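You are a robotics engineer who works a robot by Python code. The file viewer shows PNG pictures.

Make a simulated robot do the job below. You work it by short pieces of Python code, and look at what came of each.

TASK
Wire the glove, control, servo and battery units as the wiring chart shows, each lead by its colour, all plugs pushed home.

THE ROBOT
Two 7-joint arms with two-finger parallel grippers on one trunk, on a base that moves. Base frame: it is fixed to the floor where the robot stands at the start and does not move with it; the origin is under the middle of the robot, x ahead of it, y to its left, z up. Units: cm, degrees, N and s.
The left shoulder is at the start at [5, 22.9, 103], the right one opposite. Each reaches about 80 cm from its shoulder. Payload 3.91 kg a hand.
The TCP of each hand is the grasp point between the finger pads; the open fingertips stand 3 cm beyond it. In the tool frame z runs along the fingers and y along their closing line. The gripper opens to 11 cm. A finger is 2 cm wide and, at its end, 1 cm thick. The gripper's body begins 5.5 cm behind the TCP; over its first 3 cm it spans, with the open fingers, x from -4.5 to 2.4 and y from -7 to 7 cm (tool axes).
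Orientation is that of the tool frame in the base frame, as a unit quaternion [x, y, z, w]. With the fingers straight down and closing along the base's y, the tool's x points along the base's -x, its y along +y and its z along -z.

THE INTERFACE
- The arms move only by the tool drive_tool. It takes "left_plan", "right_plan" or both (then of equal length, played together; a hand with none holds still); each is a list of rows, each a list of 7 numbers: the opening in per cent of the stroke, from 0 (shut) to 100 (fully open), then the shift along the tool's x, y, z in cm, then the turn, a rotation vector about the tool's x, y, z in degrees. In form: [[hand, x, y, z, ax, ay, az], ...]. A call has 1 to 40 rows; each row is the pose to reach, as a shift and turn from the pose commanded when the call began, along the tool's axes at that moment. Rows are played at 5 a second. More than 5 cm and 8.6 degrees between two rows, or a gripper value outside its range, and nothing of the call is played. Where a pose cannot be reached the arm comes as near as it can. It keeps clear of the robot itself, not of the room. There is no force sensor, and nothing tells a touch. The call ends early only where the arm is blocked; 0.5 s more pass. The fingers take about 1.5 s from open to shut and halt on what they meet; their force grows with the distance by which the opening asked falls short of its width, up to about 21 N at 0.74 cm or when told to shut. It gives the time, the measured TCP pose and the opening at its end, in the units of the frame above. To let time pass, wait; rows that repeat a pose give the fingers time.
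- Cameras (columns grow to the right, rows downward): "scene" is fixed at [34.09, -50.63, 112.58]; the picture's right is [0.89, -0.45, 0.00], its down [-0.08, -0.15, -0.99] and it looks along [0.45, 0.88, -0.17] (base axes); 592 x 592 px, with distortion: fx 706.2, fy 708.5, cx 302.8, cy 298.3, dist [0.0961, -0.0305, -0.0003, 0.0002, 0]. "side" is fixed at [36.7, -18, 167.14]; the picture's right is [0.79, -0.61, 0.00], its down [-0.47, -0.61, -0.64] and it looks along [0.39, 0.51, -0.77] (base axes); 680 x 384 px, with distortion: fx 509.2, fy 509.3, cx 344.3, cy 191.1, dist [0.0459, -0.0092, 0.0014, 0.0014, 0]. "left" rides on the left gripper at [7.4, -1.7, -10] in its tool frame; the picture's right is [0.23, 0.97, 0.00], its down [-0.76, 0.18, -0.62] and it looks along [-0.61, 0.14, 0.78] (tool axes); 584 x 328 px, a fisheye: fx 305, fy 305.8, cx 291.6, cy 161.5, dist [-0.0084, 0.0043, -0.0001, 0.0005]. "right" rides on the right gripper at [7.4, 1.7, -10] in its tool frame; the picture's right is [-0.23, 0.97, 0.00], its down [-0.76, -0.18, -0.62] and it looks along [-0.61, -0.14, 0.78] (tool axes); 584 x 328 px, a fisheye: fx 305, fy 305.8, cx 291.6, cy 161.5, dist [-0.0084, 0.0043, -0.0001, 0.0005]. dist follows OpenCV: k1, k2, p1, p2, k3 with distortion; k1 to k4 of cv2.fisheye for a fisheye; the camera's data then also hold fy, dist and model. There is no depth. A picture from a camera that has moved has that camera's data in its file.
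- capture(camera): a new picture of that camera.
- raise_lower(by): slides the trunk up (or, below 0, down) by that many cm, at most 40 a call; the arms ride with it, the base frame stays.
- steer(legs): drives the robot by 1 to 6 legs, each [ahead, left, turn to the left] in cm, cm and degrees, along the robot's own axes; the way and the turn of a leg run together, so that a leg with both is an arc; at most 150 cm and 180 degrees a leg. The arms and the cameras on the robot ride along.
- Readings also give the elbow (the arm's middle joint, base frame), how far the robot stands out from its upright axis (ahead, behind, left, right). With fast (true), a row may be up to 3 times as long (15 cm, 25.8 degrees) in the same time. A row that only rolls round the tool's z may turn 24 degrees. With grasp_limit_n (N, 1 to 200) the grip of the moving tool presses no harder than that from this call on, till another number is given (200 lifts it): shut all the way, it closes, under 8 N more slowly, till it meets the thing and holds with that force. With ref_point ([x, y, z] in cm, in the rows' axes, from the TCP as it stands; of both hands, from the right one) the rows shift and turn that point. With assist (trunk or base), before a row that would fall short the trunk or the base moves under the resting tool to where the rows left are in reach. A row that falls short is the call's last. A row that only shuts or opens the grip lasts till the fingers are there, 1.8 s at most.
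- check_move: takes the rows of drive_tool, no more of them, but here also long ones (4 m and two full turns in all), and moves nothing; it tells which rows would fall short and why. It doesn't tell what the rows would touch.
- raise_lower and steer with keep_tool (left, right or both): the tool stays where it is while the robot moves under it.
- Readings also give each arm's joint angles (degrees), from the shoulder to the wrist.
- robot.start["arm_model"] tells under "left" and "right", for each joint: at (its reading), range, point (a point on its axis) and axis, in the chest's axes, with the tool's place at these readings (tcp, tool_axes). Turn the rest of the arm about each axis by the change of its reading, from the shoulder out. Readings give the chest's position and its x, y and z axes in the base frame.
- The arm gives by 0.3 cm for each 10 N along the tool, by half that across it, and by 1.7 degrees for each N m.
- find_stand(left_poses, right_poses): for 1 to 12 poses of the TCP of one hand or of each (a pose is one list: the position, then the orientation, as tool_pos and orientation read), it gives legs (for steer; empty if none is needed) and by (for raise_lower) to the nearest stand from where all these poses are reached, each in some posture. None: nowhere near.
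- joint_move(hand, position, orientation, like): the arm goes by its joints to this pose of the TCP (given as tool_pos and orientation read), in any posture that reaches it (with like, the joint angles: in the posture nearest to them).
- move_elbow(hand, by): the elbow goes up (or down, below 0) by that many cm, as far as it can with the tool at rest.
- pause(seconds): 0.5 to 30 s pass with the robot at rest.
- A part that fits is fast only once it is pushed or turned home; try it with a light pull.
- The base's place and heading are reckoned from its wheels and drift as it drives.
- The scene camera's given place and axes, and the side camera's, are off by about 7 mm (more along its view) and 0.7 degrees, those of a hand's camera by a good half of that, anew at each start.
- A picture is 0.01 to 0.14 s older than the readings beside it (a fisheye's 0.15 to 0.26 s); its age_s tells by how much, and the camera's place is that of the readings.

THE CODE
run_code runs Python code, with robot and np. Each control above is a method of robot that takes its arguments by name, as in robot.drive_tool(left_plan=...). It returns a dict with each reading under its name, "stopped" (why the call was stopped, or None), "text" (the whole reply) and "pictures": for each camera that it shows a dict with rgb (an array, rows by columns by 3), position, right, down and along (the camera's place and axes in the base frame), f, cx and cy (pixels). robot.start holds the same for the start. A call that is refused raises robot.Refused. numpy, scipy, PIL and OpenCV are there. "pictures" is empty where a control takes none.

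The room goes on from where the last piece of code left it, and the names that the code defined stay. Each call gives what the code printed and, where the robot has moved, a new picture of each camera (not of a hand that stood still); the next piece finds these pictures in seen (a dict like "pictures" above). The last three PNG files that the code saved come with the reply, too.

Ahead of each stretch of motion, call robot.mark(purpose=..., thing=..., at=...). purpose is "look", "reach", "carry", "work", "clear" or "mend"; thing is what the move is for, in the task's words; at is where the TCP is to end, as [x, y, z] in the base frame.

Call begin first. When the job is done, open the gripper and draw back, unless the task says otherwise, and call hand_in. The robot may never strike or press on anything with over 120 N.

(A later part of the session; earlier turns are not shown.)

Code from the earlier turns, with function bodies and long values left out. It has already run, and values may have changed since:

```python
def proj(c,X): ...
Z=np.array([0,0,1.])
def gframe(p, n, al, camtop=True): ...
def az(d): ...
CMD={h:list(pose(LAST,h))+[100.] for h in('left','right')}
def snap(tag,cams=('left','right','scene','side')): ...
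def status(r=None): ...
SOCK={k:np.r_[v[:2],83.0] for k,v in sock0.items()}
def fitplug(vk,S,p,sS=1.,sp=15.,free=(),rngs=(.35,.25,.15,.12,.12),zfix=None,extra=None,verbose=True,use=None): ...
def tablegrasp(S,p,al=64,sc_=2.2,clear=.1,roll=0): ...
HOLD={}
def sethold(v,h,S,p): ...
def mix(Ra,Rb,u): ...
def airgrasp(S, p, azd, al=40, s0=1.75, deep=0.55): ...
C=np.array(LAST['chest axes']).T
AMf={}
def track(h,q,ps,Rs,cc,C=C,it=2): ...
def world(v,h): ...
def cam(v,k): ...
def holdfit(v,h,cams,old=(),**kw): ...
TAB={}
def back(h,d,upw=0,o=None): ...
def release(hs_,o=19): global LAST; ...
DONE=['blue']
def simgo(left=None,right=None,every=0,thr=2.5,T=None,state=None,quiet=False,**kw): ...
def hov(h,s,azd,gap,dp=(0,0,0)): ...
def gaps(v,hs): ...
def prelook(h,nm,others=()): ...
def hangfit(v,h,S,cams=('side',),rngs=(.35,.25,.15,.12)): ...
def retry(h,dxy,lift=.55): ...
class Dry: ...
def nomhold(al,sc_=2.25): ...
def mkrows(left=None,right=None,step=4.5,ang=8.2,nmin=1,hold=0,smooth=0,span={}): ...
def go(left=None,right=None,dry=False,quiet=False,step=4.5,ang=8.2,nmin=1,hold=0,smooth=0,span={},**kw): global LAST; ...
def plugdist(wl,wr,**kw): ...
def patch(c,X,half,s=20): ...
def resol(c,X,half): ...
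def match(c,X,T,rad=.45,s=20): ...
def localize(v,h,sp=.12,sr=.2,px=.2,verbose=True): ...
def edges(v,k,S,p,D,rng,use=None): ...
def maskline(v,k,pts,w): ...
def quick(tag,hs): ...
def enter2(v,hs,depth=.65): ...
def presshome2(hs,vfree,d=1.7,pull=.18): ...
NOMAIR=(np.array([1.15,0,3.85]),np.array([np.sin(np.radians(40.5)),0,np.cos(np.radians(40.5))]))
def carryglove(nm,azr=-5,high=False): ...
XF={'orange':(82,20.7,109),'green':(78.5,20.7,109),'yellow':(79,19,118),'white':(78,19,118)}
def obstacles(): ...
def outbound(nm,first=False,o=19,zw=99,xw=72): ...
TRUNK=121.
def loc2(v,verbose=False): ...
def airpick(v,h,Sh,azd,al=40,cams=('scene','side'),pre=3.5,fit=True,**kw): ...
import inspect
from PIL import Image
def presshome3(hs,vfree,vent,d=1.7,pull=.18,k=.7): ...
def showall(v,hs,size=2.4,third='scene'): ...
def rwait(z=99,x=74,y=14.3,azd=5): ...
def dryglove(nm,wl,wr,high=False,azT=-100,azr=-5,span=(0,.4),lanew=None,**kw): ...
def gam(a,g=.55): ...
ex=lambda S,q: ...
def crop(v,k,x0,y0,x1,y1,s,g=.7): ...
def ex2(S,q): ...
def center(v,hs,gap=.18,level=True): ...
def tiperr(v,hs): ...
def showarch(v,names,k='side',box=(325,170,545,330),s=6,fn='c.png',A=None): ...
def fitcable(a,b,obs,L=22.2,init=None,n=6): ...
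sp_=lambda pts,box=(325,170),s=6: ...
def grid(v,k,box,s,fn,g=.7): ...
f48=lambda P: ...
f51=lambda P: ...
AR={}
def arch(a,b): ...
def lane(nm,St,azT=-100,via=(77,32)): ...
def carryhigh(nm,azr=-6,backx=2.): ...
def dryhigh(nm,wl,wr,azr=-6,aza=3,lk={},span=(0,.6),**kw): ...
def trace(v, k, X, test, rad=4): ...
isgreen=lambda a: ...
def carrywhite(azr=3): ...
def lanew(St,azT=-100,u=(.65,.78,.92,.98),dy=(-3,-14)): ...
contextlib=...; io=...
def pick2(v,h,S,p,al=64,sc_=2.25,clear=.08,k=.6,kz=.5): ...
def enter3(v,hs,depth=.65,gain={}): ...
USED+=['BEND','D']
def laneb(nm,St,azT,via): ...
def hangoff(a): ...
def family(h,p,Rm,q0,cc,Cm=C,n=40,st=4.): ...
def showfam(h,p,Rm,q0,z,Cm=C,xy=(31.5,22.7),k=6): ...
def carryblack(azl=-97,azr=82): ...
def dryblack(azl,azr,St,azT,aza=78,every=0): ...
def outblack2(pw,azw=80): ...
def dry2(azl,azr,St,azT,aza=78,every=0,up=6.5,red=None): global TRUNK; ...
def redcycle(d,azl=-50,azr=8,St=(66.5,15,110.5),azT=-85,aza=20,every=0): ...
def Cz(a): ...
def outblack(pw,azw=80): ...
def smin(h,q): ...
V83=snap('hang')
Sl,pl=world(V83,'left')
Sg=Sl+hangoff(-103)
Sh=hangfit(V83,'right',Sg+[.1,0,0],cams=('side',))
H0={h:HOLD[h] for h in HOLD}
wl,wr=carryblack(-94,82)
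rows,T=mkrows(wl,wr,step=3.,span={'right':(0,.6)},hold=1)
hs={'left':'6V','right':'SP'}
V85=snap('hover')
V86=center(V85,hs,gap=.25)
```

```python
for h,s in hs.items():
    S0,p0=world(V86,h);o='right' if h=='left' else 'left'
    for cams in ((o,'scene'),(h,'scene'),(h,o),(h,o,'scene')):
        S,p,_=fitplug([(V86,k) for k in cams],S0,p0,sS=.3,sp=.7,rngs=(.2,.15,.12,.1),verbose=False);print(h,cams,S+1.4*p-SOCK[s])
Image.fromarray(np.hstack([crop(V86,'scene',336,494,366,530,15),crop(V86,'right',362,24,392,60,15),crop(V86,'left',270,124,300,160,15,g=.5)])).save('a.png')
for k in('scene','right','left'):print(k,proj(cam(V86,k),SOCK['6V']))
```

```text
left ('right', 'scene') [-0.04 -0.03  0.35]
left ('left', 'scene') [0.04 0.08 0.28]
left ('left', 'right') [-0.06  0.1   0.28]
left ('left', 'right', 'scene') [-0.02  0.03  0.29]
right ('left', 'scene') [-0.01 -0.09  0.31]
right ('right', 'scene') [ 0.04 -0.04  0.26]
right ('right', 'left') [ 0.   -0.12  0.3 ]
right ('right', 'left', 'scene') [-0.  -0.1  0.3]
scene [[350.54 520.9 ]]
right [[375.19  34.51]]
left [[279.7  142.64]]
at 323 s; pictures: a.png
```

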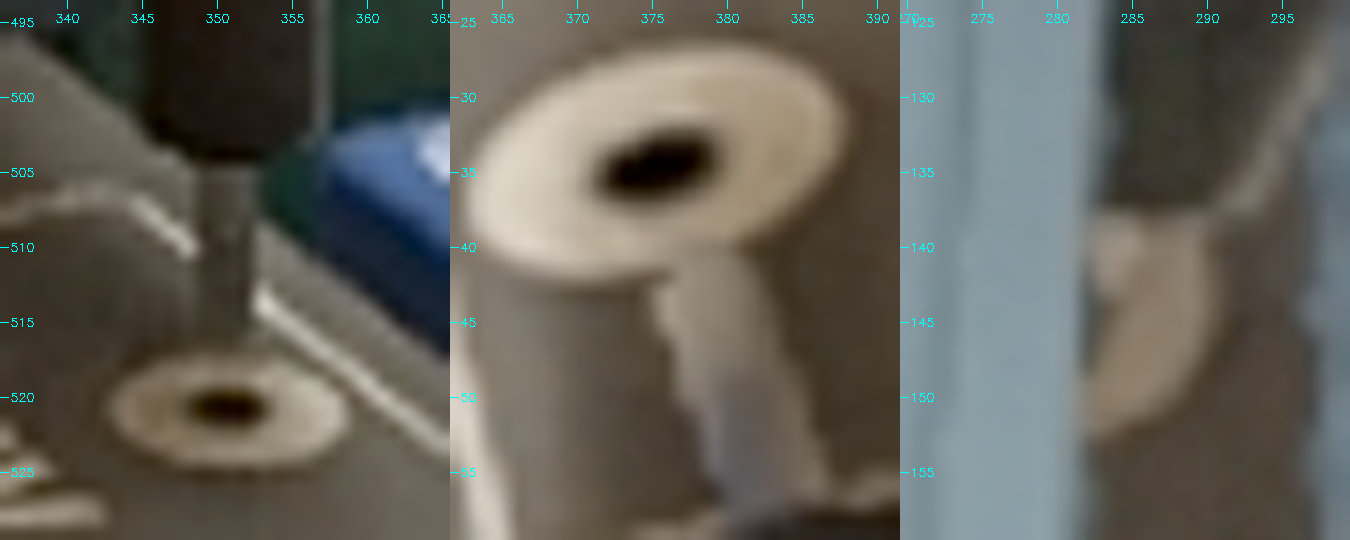

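```python
S,p,_=fitplug([(V86,k) for k in('left','right','scene')],*world(V86,'left'),sS=.3,sp=.7,rngs=(.2,.15,.12,.1),verbose=False);sethold(V86,'left',S,p)
V87=enter3(V86,hs);showall(V87,hs,2.4)
```

```text
left hold S [-1.18 -0.05  3.62] p [-0.9  -0.02  0.45] alpha 63.6
entered left 6V tip-sock [ 0.21 -0.16 -0.04] act-cmd [-0.16  0.23  0.3 ]
entered right SP tip-sock [ 0.    0.06 -0.42] act-cmd [ 0.03 -0.14  0.18]
at 324 s; pictures: scene, right, left, side, a.png, b.png
```

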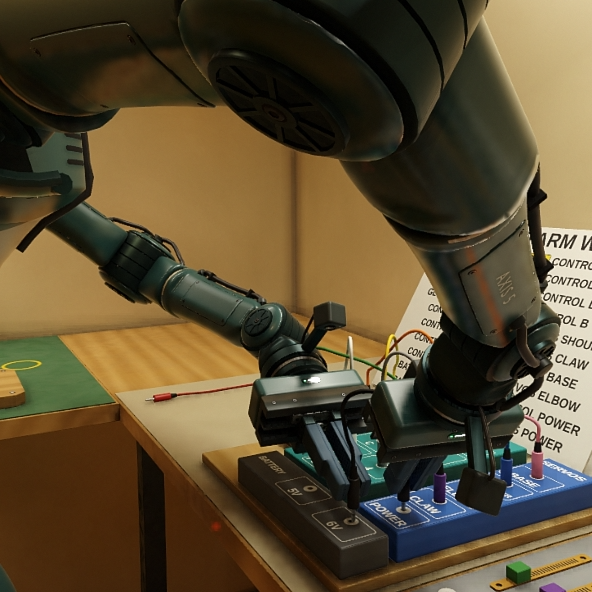

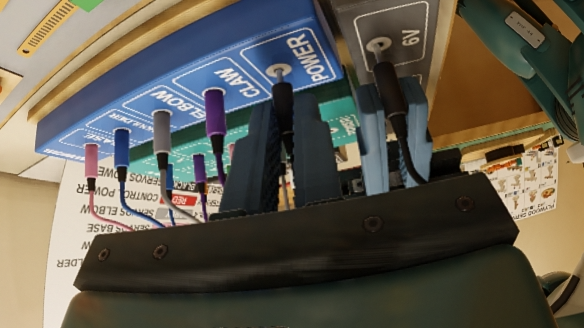

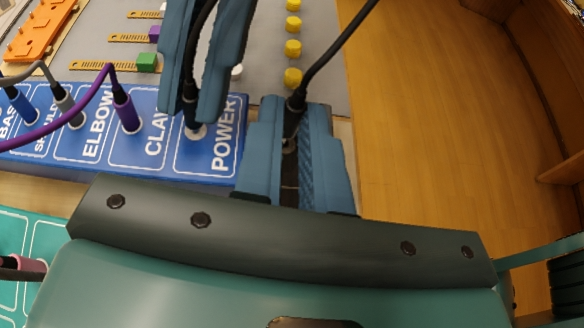

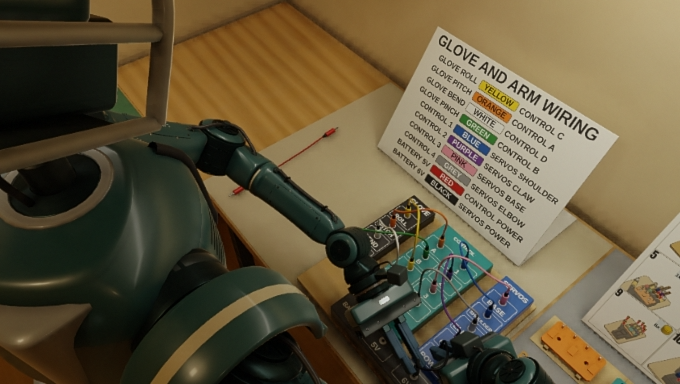

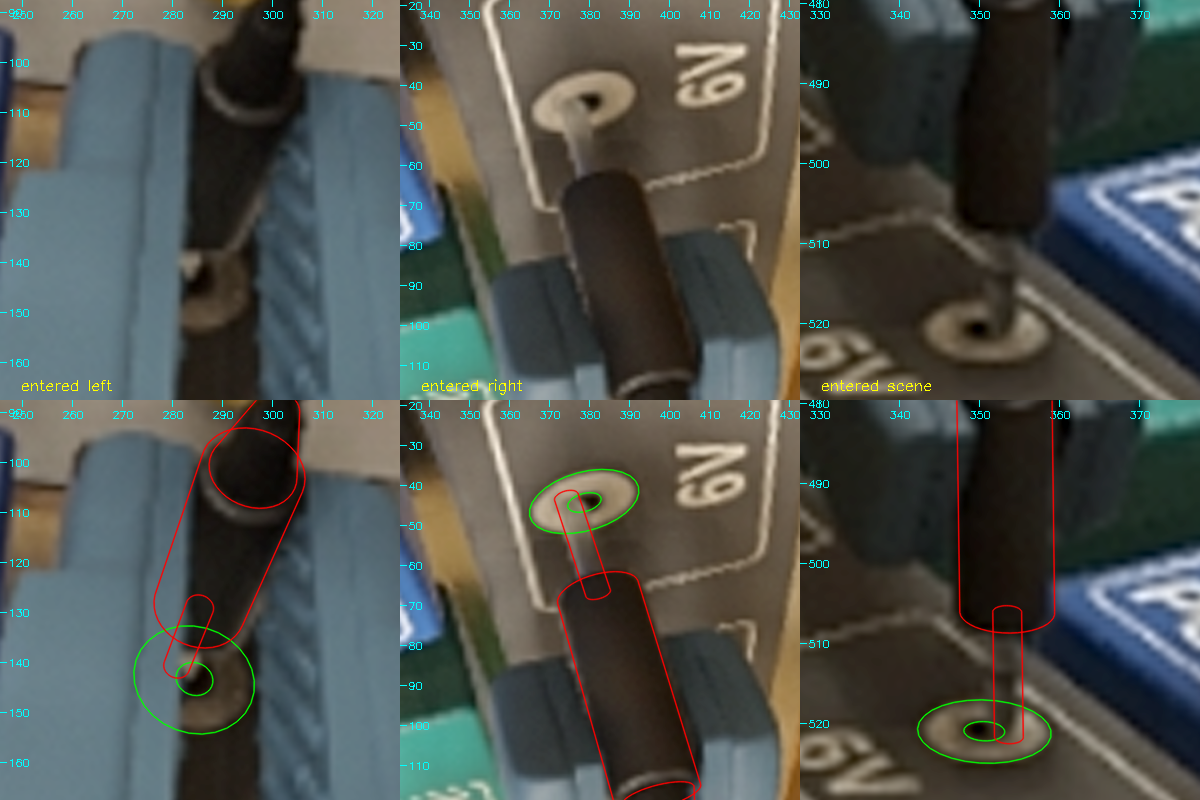

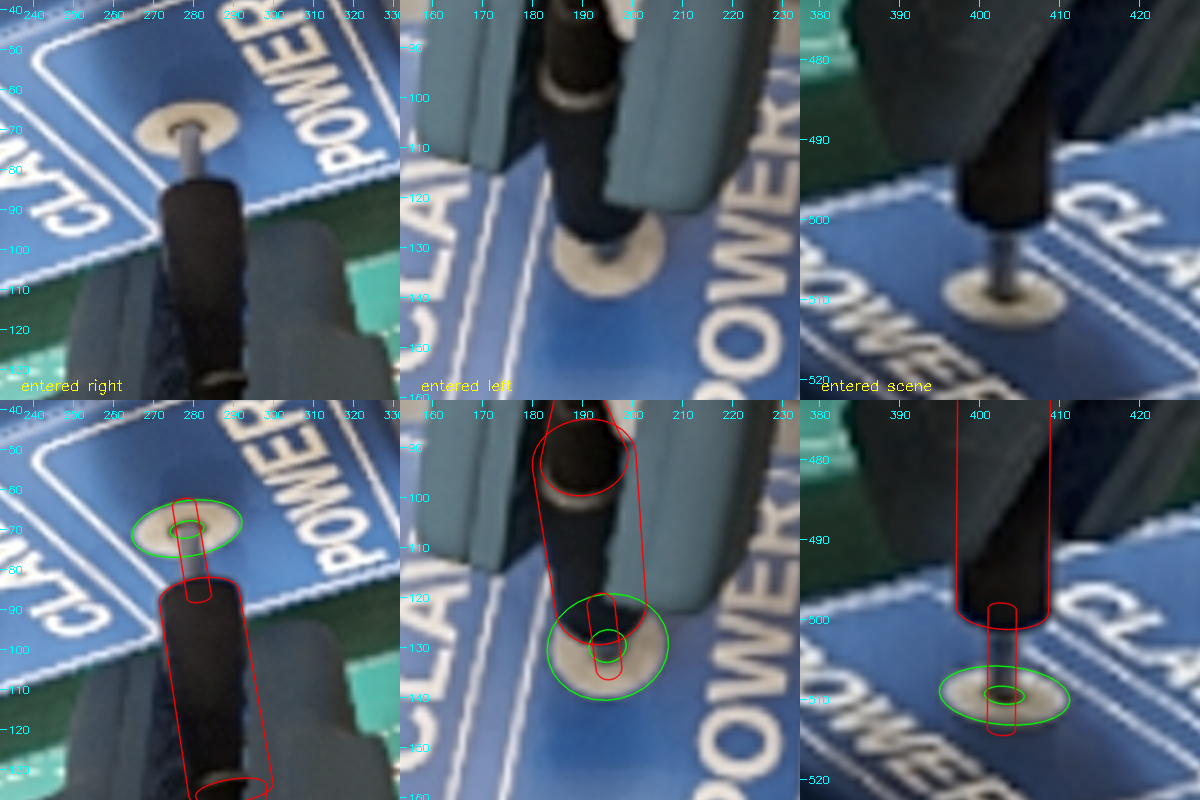

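```python
robot.mark(purpose='mend',thing='black lead: pin off the rim of 6V',at=[64.07,1.9,87.5])
retry('left',(-.18,.11),lift=.8)
V88=quick('entered',hs);showall(V88,{'left':'6V'},2.4)
```

```text
entered left 6V tip-sock [ 0.03 -0.05 -0.28] act-cmd [-0.14  0.24  0.06]
entered right SP tip-sock [ 0.01  0.06 -0.5 ] act-cmd [ 0.04 -0.15  0.11]
at 326 s; pictures: scene, left, side, a.png
```

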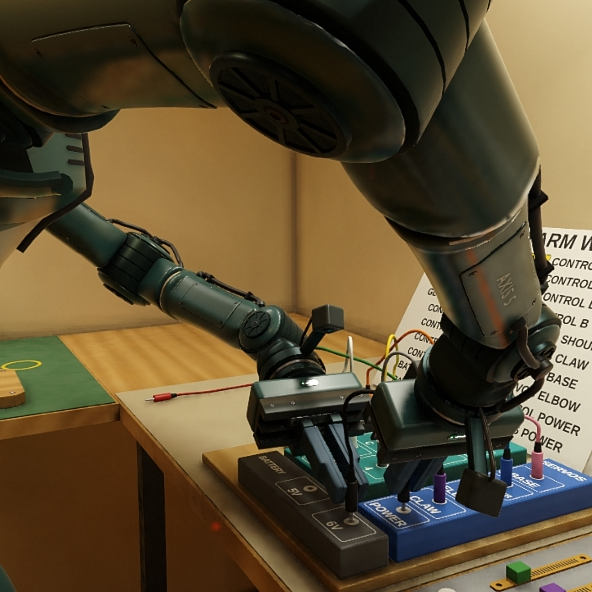

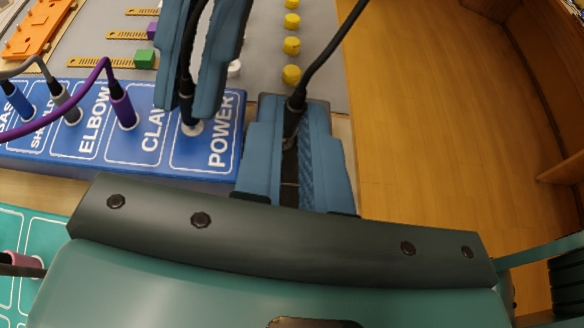

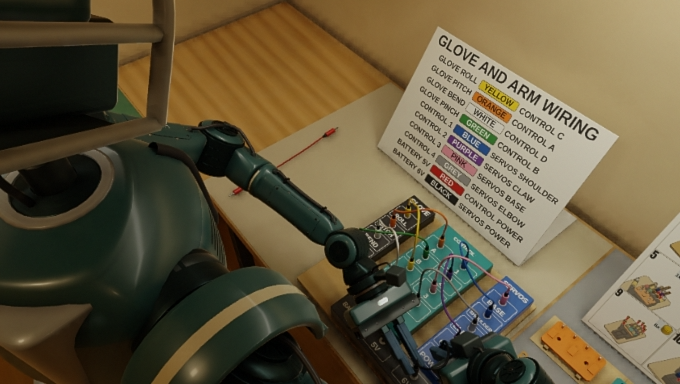

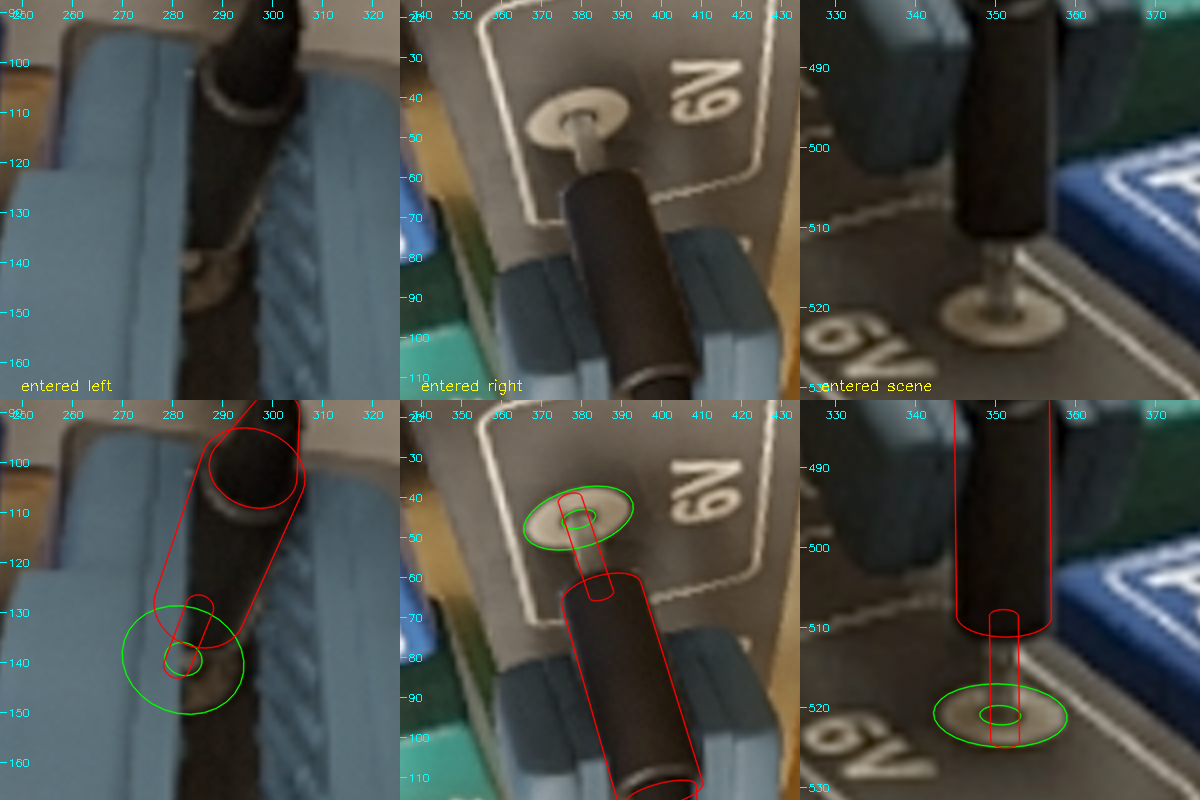

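```python
robot.mark(purpose='work',thing='black lead: plugs home in 6V and servos POWER',at=[64.07,1.9,86.6])
V89=presshome3(hs,V86,V88,d=1.75)
Image.fromarray(gam(V89['scene']['rgb'][340:560,230:540])).resize((1240,880),Image.BICUBIC).save('c.png')
```

```text
home left 6V tip-sock [ 0.05 -0.1  -1.38] act-cmd [-0.14  0.2   0.68]
home right SP tip-sock [ 0.07  0.08 -1.43] act-cmd [ 0.06 -0.13  0.91]
gaps {'left': np.float64(0.02128651692144956), 'right': np.float64(-0.02713469489631848)} lag {'left': np.float64(0.970986019108949), 'right': np.float64(0.9618736769432132)}
pull left 6V tip-sock [ 0.04 -0.08 -1.35] act-cmd [-0.11  0.12 -0.37]
pull right SP tip-sock [ 0.06  0.07 -1.43] act-cmd [ 0.09 -0.11 -0.22]
after pull {'left': np.float64(0.05083039768292963), 'right': np.float64(-0.02548164768421657)} lag {'left': np.float64(-0.08397445303634754), 'right': np.float64(-0.16674587216931513)}
at 330 s; pictures: scene, right, left, side, a.png, b.png, c.png
```

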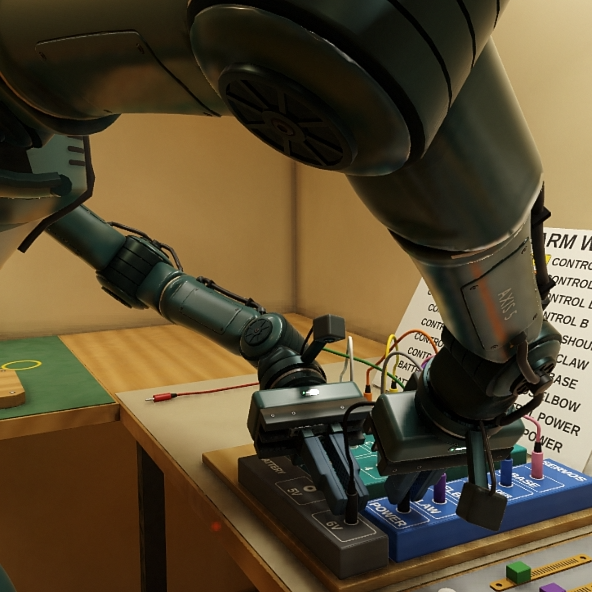

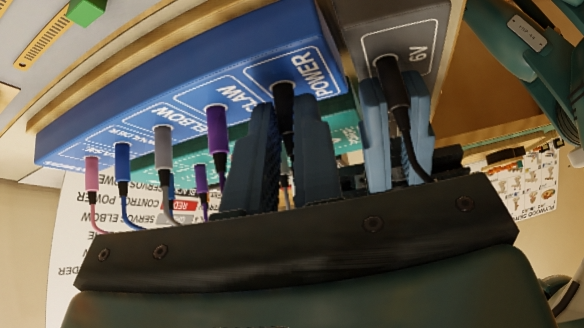

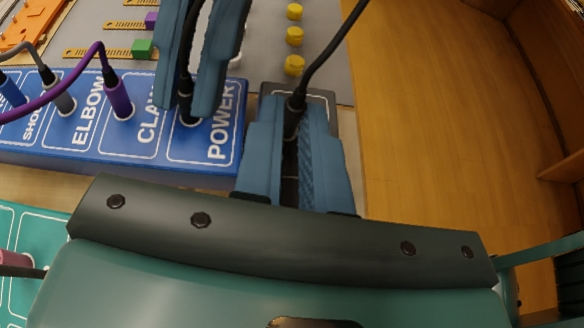

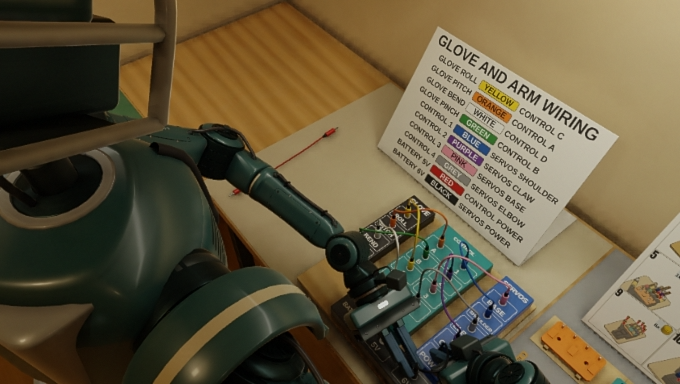

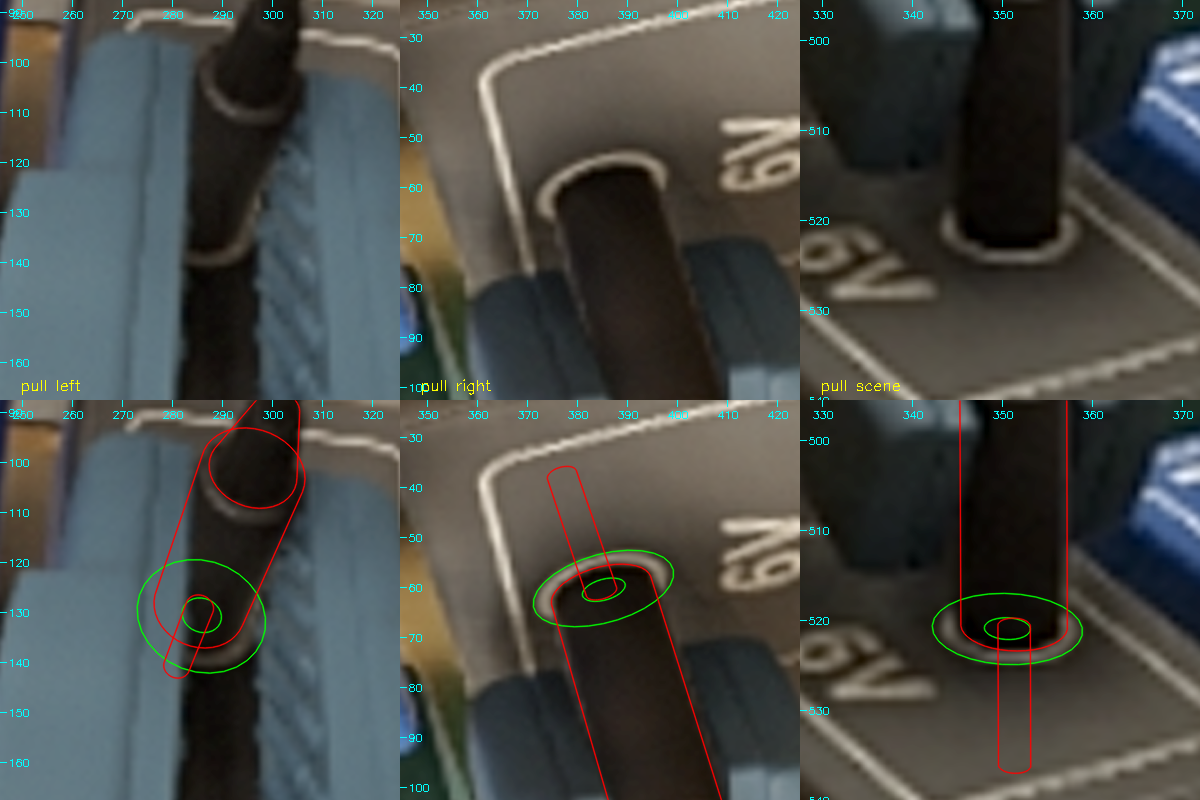

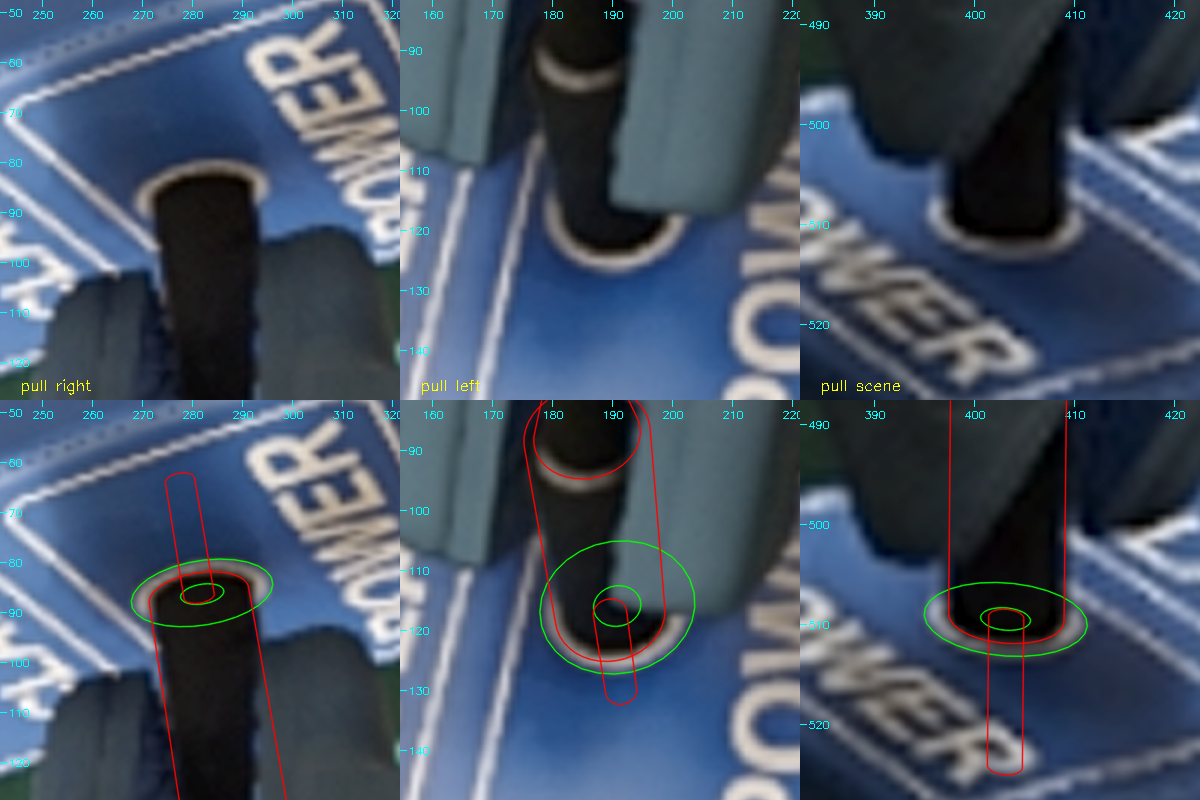

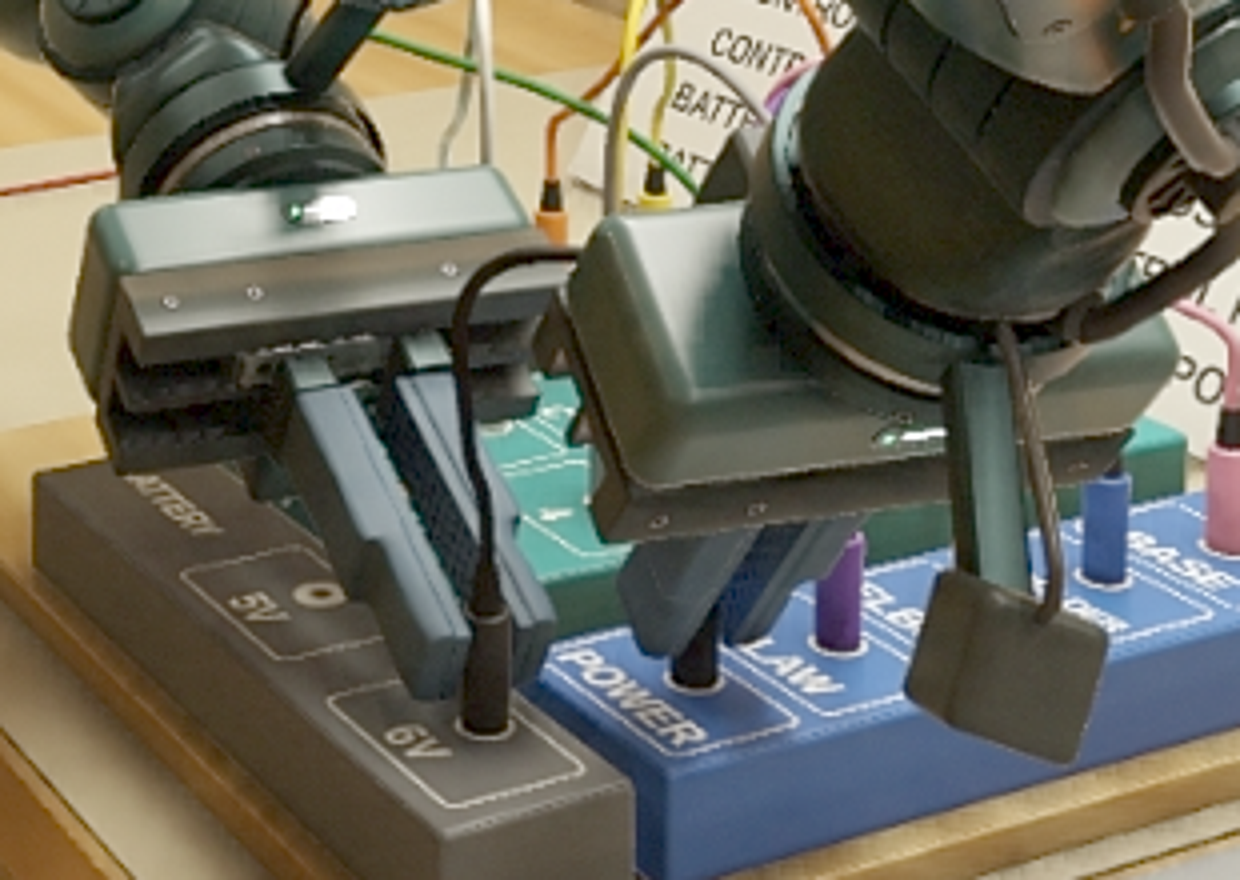

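```python
USED+=['6V','SP'];DONE.append('black')
BXY=np.array([31.5,22.7])
src=inspect.getsource(simgo).replace('cc=np.array([31.5,22.7,TRUNK])','cc=np.r_[BXY,TRUNK]');exec(src)
AR['black']=fitcable('SP','6V',[(cam(V89,'scene'),sp_([(487,560),(478,490),(462,420),(462,320),(485,265),(530,255),(575,255)],(230,340),4)),(cam(V89,'left'),[(304,80),(322,58),(345,28),(362,2),(190,55),(194,25),(200,3)]),(cam(V89,'right'),[(405,135),(412,160),(425,178)])],n=6)
def drysteer(d,dxy,keep=('left','right')):
    global BXY
    for h in CMD:
        if h in keep:
            u=np.linspace(0,1,30)[:,None];Q,E,EL=track(h,d.q[h],CMD[h][0]-u*np.r_[dxy,0],[CMD[h][1]]*30,np.r_[BXY,TRUNK],C,it=3);rg=AMf[h]['rg']
            print('  steer',h,'margins',np.minimum(Q-rg[:,0],rg[:,1]-Q).min(0).round(),'err %.2f'%E.max(),Q[-1].round(),(EL[-1]+np.r_[dxy,0]).round());d.q[h]=Q[-1]
        else: CMD[h][0]=CMD[h][0]+np.r_[dxy,0]
    BXY=BXY+dxy
def dryelbow(d,h,by):
    f=family(h,CMD[h][0],CMD[h][1],d.q[h],np.r_[BXY,TRUNK],n=60,st=3);z0=track(h,d.q[h],[CMD[h][0]],[CMD[h][1]],np.r_[BXY,TRUNK],C)[2][-1][2]
    i0=int(np.argmin([np.abs(q-d.q[h]).max() for q,e in f]));sg=1 if (f[min(i0+1,len(f)-1)][1][2]-f[max(i0-1,0)][1][2])*by>0 else -1;i=i0
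    while 0<=i+sg<len(f) and abs(f[i][1][2]-z0)<abs(by) and (f[i+sg][1][2]-f[i][1][2])*by>0:i+=sg
    d.q[h]=f[i][0];print('  elbow',h,f[i][0].round(),f[i][1].round())
gR=lambda a,al=40:gframe(-Z,az(a),al,False)
def outred():
    pg,Rg=tablegrasp(*TAB['red'],al=64,sc_=2.25);RL0=CMD['left'][1];y=pg[1];p0=CMD['right'][0]
    wl=[back('left',2.6,.4,17),(np.array([63.3,10,94.]),RL0,19),(np.array([64.5,28,102.]),mix(RL0,Rg,.05),19),(np.array([pg[0]-10,y-2,99.]),mix(RL0,Rg,.5),19),(pg+np.array([-1,0,2.6]),Rg,19)]
    wr=[(p0+np.array([-.3,-3.5,.3]),None,19),(np.array([69,-9.5,91.]),None,19)]
    return wl,wr,pg,Rg
def carryred(azl=-53,azr=8):
    pl,Rl=hov('left','CP',azl,.4);pr,Rr=hov('right','5V',azr,.4)
    return [(pl+np.array([0,2,14]),mix(CMD['left'][1],Rl,.7),0),(pl+np.array([0,.3,3]),Rl,0),(pl,Rl,0)],[(pr+np.array([.3,.5,3.]),Rr,0),(pr+1.2*Z,Rr,0),(pr,Rr,0)]
def dryred(dxy,St=(67.5,13.5,109.5),azT=-85,aza=10,elb=0,elbr=0,every=0,azl=-53):
    global BXY
    B0=BXY.copy()
    try:
      with Dry() as d:
        CMD['left'][2]=17;CMD['right'][2]=17;wl,wr,pg,Rg=outred()
        print('== out');d.go(wl,wr,step=4.2,span={'right':(0,.3)},every=every);d.go([(pg,Rg,0)],step=1.5);HOLD['left']=nomhold(64)
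        print('-- lift');d.go(laneb('red',St,azT,[((67,32,109.5),.96)]),smooth=4.35,step=4.,every=every)
        drysteer(d,np.array(dxy,float))
        if elb:dryelbow(d,'left',elb)
        if elbr:dryelbow(d,'right',elbr)
        Sh=np.array(St)+hangoff(azT);pa,Ra=airgrasp(Sh,-Z,aza)
        print('-- swing',Sh);d.go(right=[(np.array([62,-11,96]),gR(55),19),(np.array([56.5,-4,96.5]),gR(25),25),(np.array([57.5,6,96]),gR(aza),36),(pa-4.5*az(aza)+.3*Z,Ra,36)],step=4.,every=every)
        print('-- air');d.go(right=[(pa-2.6*az(aza)+.1*Z,Ra,36),(pa,Ra,27)],step=2.2);HOLD['right']=NOMAIR;CMD['right'][2]=0
        a,b=carryred(azl)
        print('-- carry');plugdist(a,b,step=3.2);d.go(a,b,step=3.2,span={'right':(0,.6)},every=every)
        d.go([(a[-1][0]-1.8*Z,None,16)],[(b[-1][0]-1.8*Z,None,16)])
    finally: BXY=B0
dryred((-8,-19))
```

```text
cost 31.7 len 22.1
[[69.2, -1.0, 87.6], [68.9, -1.5, 89.7], [68.5, -2.5, 91.8], [67.8, -3.8, 93.5], [66.2, -5.0, 94.7], [64.0, -4.6, 95.4], [62.7, -3.1, 95.1], [62.8, -1.6, 93.5], [63.2, -0.9, 91.4], [63.7, -0.8, 89.2]]
== out
left 29 rows; margins [95. 23. 54. 24. 45. 32. 24.] maxerr 0.00 end [ 68.  43. -90.  81.  56. -54.  48.] [ 53.  69. 112.] 
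     near: {'finger/units': (0.9, 0.0), 'palm/units': (1.5, 0.0), 'palm/grey': (2.4, 0.0), 'wrist/green': (1.6, 1.0), 'forearm/green': (1.1, 1.0), 'finger/black': (0.3, 0.0), 'palm/white': (2.2, 1.0), 'palm/green': (2.4, 3.0)}
right 29 rows; margins [113.  52.  64.  30.  34.  69.  84.] maxerr 0.00 end [ 49.  95. -81. 109. 130. -46. -88.] [ 43. -30. 122.] 
     near: {'finger/units': (1.0, 0.0), 'finger/purple': (1.6, 1.0), 'finger/black': (0.4, 1.0), 'palm/black': (-0.6, 1.0)}
     hand-hand (0.8, 0.0)
left 2 rows; margins [102.  63.  57.  63. 108.  61. 124.] maxerr 0.00 end [ 66.  40. -90.  75.  56. -51.  47.] [ 54.  67. 111.] 
     near: {'finger/table': (0.2, 2.0)}
     hand-hand (57.4, 1.0)
-- lift
left 32 rows; margins [79. 51. 55. 20. 28. 31. -1.] maxerr 0.03 end [ 91.  28. -92. 118.  97. -24. 173.] [ 60.  63. 121.] 
     near: {'finger/table': (0.2, 0.0)}
     hand-hand (23.7, 32.0)
  steer left margins [79. 51. 55. 26. 33. 62. -1.] err 0.00 [ 76.  51. -73. 104. 131. -53. 125.] [ 43.  52. 116.]
  steer right margins [112.  52.  66.  32.  34.  69.  84.] err 0.00 [ 58.  64. -80. 108.  98. -45. -43.] [ 48. -43. 113.]
-- swing [66.52 10.4  91.43]
right 15 rows; margins [111.  37.  66.  -1.  66.   1.  89.] maxerr 3.26 end [  48.   14.  -79.  123.   11. -109.   81.] [ 55. -21. 101.] 
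     near: {}
     hand-hand (9.3, 15.0)
-- air
right 3 rows; margins [114.  37.  68.  21. 150.   6.  91.] maxerr 0.00 end [  50.   14.  -76.  116.   14. -102.   78.] [ 56. -21. 102.] 
     near: {}
     hand-hand (6.1, 3.0)
-- carry
plug distance [18.4, 17.8, 16.4, 15.1, 13.8, 12.6, 11.2, 9.7, 8.5, 7.6, 7.1, 7.0]
left 11 rows; margins [94. 66. 51. 28. 33. 62. -1.] maxerr 0.14 end [ 35.  43. -67. 106.  57. -19. 170.] [ 37.  49. 102.] 
     near: {'palm/green': (1.8, 9.5), 'finger/units': (2.3, 11.0)}
right 11 rows; margins [109.  37.  65.  22. 150.  11.  89.] maxerr 0.00 end [ 43.  21. -82. 120.   5. -99.  83.] [ 53. -25. 100.] 
     near: {}
     hand-hand (1.9, 9.5)
left 1 rows; margins [101.  66.  77.  38. 105.  96.   2.] maxerr 0.00 end [ 35.  43. -70. 103.  59. -16. 168.] [ 37.  48. 102.] 
     near: {'finger/units': (0.5, 1.0), 'palm/green': (2.1, 0.0), 'palm/units': (1.2, 1.0)}
right 1 rows; margins [108.  44.  63.  24. 159.  16.  88.] maxerr 0.00 end [ 42.  21. -84. 118.   4. -96.  84.] [ 53. -25.  99.] 
     near: {'finger/units': (0.7, 1.0)}
     hand-hand (2.7, 0.0)
at 330 s; pictures: none, as the robot has not moved
```

```python
def swingred(pa,Ra,aza):
    return [(np.array([67,-9,99.5]),gR(62),19),(np.array([64.5,-1,102]),gR(38),22),(np.array([62,6.5,99.5]),gR(aza+4),36),(pa-4.2*az(aza)+.3*Z,Ra,36)]
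def dryred(dxy,St=(68.8,13.,109.5),azT=-103,aza=18,elb=0,every=0,azl=-54,azr=11,show0=False):
    global BXY
    B0=BXY.copy()
    try:
      with Dry() as d:
        CMD['left'][2]=17;CMD['right'][2]=17;wl,wr,pg,Rg=outred()
        with contextlib.redirect_stdout(io.StringIO()):
            d.go(wl,wr,step=4.2,span={'right':(0,.3)},every=every);d.go([(pg,Rg,0)],step=1.5);HOLD['left']=nomhold(64)
        print('-- lift');d.go(laneb('red',St,azT,[((67,32,109.5),.96)]),smooth=4.35,step=4.,every=every)
        drysteer(d,np.array(dxy,float))
        if elb:dryelbow(d,'left',elb)
        Sh=np.array(St)+hangoff(azT);pa,Ra=airgrasp(Sh,-Z,aza)
        print('-- swing',Sh);d.go(right=swingred(pa,Ra,aza),step=4.,every=every)
        print('-- air');d.go(right=[(pa-2.6*az(aza)+.1*Z,Ra,36),(pa,Ra,27)],step=2.2);HOLD['right']=NOMAIR;CMD['right'][2]=0
        a,b=carryred(azl,azr)
        print('-- carry');plugdist(a,b,step=3.2);d.go(a,b,step=3.2,span={'right':(0,.6)},every=every)
        d.go([(a[-1][0]-1.8*Z,None,16)],[(b[-1][0]-1.8*Z,None,16)])
    finally: BXY=B0
dryred((-9,-17),elb=-10);print('==========');dryred((-11,-23))
```

```text
-- lift
left 30 rows; margins [88. 45. 57. 34. 25. 19. 41.] maxerr 0.00 end [ 82.  22. -82. 100. 127. -46. 131.] [ 61.  60. 117.] 
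     near: {'finger/table': (0.2, 0.0)}
     hand-hand (25.4, 30.0)
  steer left margins [88. 45. 65. 44. 25. 42. 41.] err 0.00 [ 79.  35. -74.  81. 139. -73. 109.] [ 48.  48. 116.]
  steer right margins [112.  52.  66.  34.  34.  69.  84.] err 0.00 [ 58.  65. -79. 105. 102. -46. -49.] [ 47. -42. 114.]
  elbow left [ 57.  20. -33.  81. 108. -94. 122.] [ 49.  42. 106.]
-- swing [66.91 10.36 91.43]
right 11 rows; margins [103.  48.  60.   7.  62.  19.  88.] maxerr 0.00 end [ 60.  25. -87. 127.  22. -96.  84.] [ 57. -24. 107.] 
     near: {'finger/black': (1.4, 2.0)}
     hand-hand (8.7, 9.0)
-- air
right 2 rows; margins [108.  47.  60.  17. 140.  19.  88.] maxerr 0.00 end [ 62.  24. -86. 119.  24. -90.  80.] [ 57. -24. 107.] 
     near: {}
     hand-hand (7.2, 2.0)
-- carry
plug distance [18.4, 18.3, 17.8, 17.1, 16.3, 15.3, 14.3, 13.3, 12.1, 10.5, 8.9, 7.6, 7.1, 7.0]
left 13 rows; margins [ 81.  43. 109.  33.  56.  21.  21.] maxerr 0.00 end [ 15.  26. -38. 104.  60. -40. 146.] [32. 43. 94.] 
     near: {'palm/green': (1.7, 12.0), 'finger/units': (2.3, 13.0)}
right 13 rows; margins [108.  47.  55.  20. 140.  20.  82.] maxerr 0.00 end [ 54.  27. -92. 122.  13. -92.  90.] [ 55. -26. 104.] 
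     near: {}
     hand-hand (2.4, 11.5)
left 1 rows; margins [ 80.  49. 108.  40. 102.  75.  26.] maxerr 0.00 end [ 14.  26. -39. 101.  62. -38. 143.] [31. 42. 94.] 
     near: {'finger/units': (0.5, 1.0), 'palm/green': (1.9, 0.0), 'palm/units': (1.3, 1.0)}
right 1 rows; margins [116.  50.  54.  22. 151.  23.  81.] maxerr 0.00 end [ 53.  27. -93. 120.  11. -90.  91.] [ 55. -26. 104.] 
     near: {'finger/units': (0.7, 1.0), 'palm/black': (2.4, 1.0)}
     hand-hand (3.1, 0.0)
==========
-- lift
left 30 rows; margins [88. 45. 57. 34. 25. 19. 41.] maxerr 0.00 end [ 82.  22. -82. 100. 127. -46. 131.] [ 61.  60. 117.] 
     near: {'finger/table': (0.2, 0.0)}
     hand-hand (25.4, 30.0)
  steer left margins [88. 45. 65. 44. 23. 33. 41.] err 0.00 [ 79.  37. -72.  72. 141. -82. 103.] [ 46.  43. 117.]
  steer right margins [109.  52.  66.  33.  34.  69.  84.] err 0.00 [ 61.  55. -80. 101.  95. -46. -40.] [ 49. -44. 112.]
-- swing [66.91 10.36 91.43]
right 11 rows; margins [100.  37.  59.  15.  69.  21.  88.] maxerr 0.00 end [ 64.  14. -88. 115.  25. -94.  84.] [ 56. -24. 107.] 
     near: {'finger/black': (1.4, 2.0)}
     hand-hand (8.7, 9.0)
-- air
right 2 rows; margins [105.  36.  59.  29. 138.  21.  88.] maxerr 0.00 end [ 65.  13. -86. 106.  26. -88.  80.] [ 57. -24. 108.] 
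     near: {}
     hand-hand (7.2, 2.0)
-- carry
plug distance [18.4, 18.3, 17.8, 17.1, 16.3, 15.3, 14.3, 13.3, 12.1, 10.5, 8.9, 7.6, 7.1, 7.0]
left 13 rows; margins [91. 60. 48. 39. 23. 33. 33.] maxerr 0.02 end [ 57.  48. -92.  99. 109.  -6. 132.] [ 38.  47. 109.] 
     near: {'palm/green': (1.7, 12.0), 'finger/units': (2.3, 13.0)}
right 13 rows; margins [105.  36.  55.  32. 138.  21.  81.] maxerr 0.00 end [ 58.  16. -92. 110.  17. -91.  91.] [ 55. -26. 105.] 
     near: {}
     hand-hand (2.4, 11.5)
left 1 rows; margins [113.  70.  55.  45.  54. 107.  40.] maxerr 0.01 end [ 51.  47. -86.  96. 110.  -8. 126.] [ 37.  46. 107.] 
     near: {'finger/units': (0.5, 1.0), 'palm/green': (1.9, 0.0), 'palm/units': (1.3, 1.0)}
right 1 rows; margins [112.  39.  53.  34. 147.  24.  80.] maxerr 0.00 end [ 57.  16. -94. 108.  15. -89.  92.] [ 54. -26. 104.] 
     near: {'finger/units': (0.7, 1.0), 'palm/black': (2.4, 1.0)}
     hand-hand (3.1, 0.0)
at 330 s; pictures: none, as the robot has not moved
```

```python
robot.mark(purpose='clear',thing='black lead',at=[64.2,4.2,88.2])
release(['left','right'],16.5)
wl,wr,pg,Rg=outred();wl[0]=(wl[0][0]+np.array([-.15,0,0]),wl[0][1],17);wl[1]=(np.array([62.5,10,94.]),wl[1][1],19)
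simgo(wl,wr,step=4.2,span={'right':(0,.25)},hold=1)
robot.mark(purpose='reach',thing='red lead',at=[float(x) for x in pg])
go(wl,wr,step=4.2,span={'right':(0,.25)},hold=1)
V90,S,p=prelook('left','red')
```

```text
left 29 rows; margins [95. 23. 54. 24. 45. 32. 21.] maxerr 0.00 end [ 68.  43. -90.  81.  56. -54.  48.] [ 53.  69. 112.] 
     near: {'finger/units': (0.9, 0.0), 'palm/units': (1.5, 0.0), 'palm/grey': (2.4, 0.0), 'wrist/green': (1.8, 1.0), 'forearm/green': (1.3, 1.0), 'finger/black': (0.3, 0.0), 'palm/white': (2.3, 1.0)}
right 29 rows; margins [113.  52.  64.  30.  34.  69.  84.] maxerr 0.00 end [ 49.  95. -81. 109. 130. -46. -88.] [ 43. -30. 122.] 
     near: {'finger/units': (1.0, 0.0), 'finger/purple': (1.6, 1.0), 'finger/black': (0.3, 0.0), 'palm/black': (-0.6, 0.5)}
     hand-hand (0.9, 0.0)
left tcp [86.3  55.85 85.56] err [ 0.05  0.05 -0.24] rot [-0.23  0.06 -0.44] open 2.1 q [ 68  43 -90  81  57 -53  47] elb [ 53.  68. 112.]
right tcp [69.18 -9.57 90.86] err [ 0.18 -0.07 -0.14] rot [0.29 0.1  0.13] open 2.06 q [ 48  94 -80 108 130 -47 -89] elb [ 44. -30. 121.]
t 337.4 chest [31.49, 22.75, 120.9] stopped None
left no landmarks
right loc n 0 + 15 d [-0.   -0.02 -0.02  0.05  0.01 -0.06] med 0.03 act-cmd [ 0.15 -0.14 -0.13] [ 0.3   0.06 -0.  ]
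S [89.82 56.   80.47] p [0.996, 0.093, -0.001] sd [0.03 0.01 0.02 0.3  0.17] n [52] med 0.16 {}
moved [-0.08 -0.1  -0.01]
at 337 s; pictures: scene, right, left, side, a.png
```

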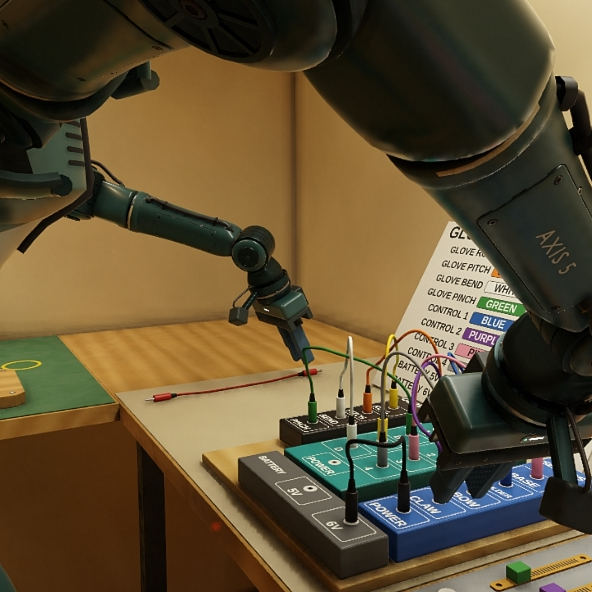

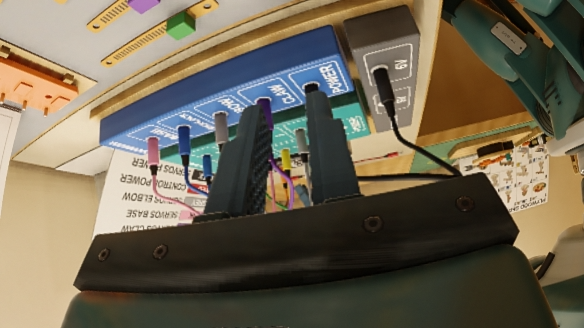

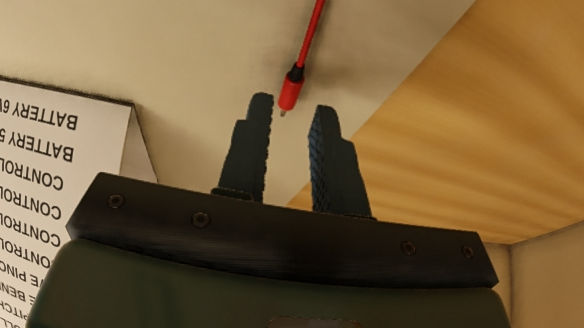

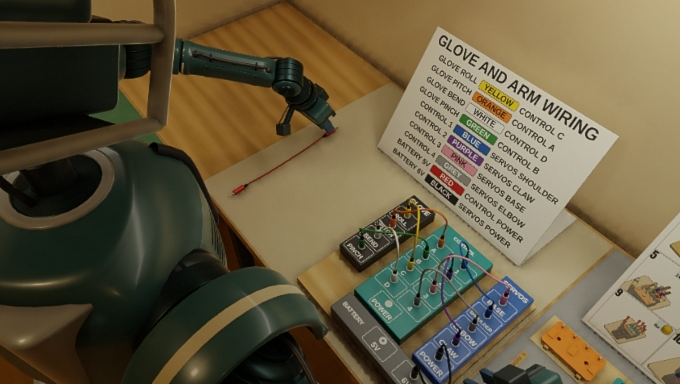

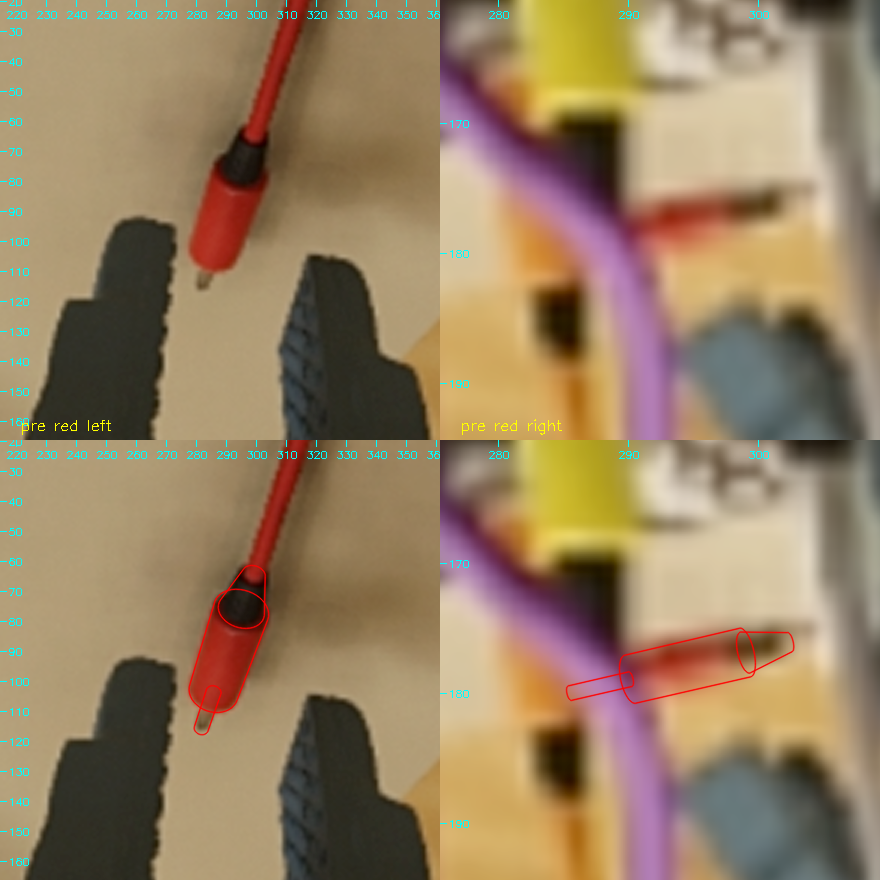

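```python
V91=pick2(V90,'left',S,p,kz=.4);status()
XF['red']=(68.8,13.,109.5)
wl=laneb('red',XF['red'],-103,[((67,32,109.5),.96)]);simgo(wl,smooth=4.35,step=3.6)
grid(V90,'right',(400,0,584,200),5,'b.png')
```

```text
left no landmarks
down err [-0.1   0.13 -0.03]
left no landmarks
open 0.98 hold (array([-1.24,  0.  ,  3.66]), array([-0.9 ,  0.  ,  0.44])) corner z 80.10
left tcp [87.08 55.8  83.14] err [-0.07  0.04 -0.13] rot [-0.21  0.11 -0.25] open 0.98 q [ 66  40 -90  75  56 -50  45] elb [ 53.  67. 111.]
right tcp [69.16 -9.58 90.86] err [ 0.16 -0.08 -0.14] rot [0.29 0.1  0.13] open 2.06 q [ 48  94 -80 108 130 -47 -89] elb [ 44. -30. 121.]
t 339.2 chest [31.47, 22.73, 120.9] stopped None
left 34 rows; margins [87. 45. 57. 34. 25. 19. 42.] maxerr 0.00 end [ 83.  22. -82. 100. 128. -45. 130.] [ 61.  60. 118.] 
     near: {'finger/table': (0.3, 0.0)}
     hand-hand (25.5, 34.0)
at 339 s; pictures: scene, left, side, a.png, b.png
```

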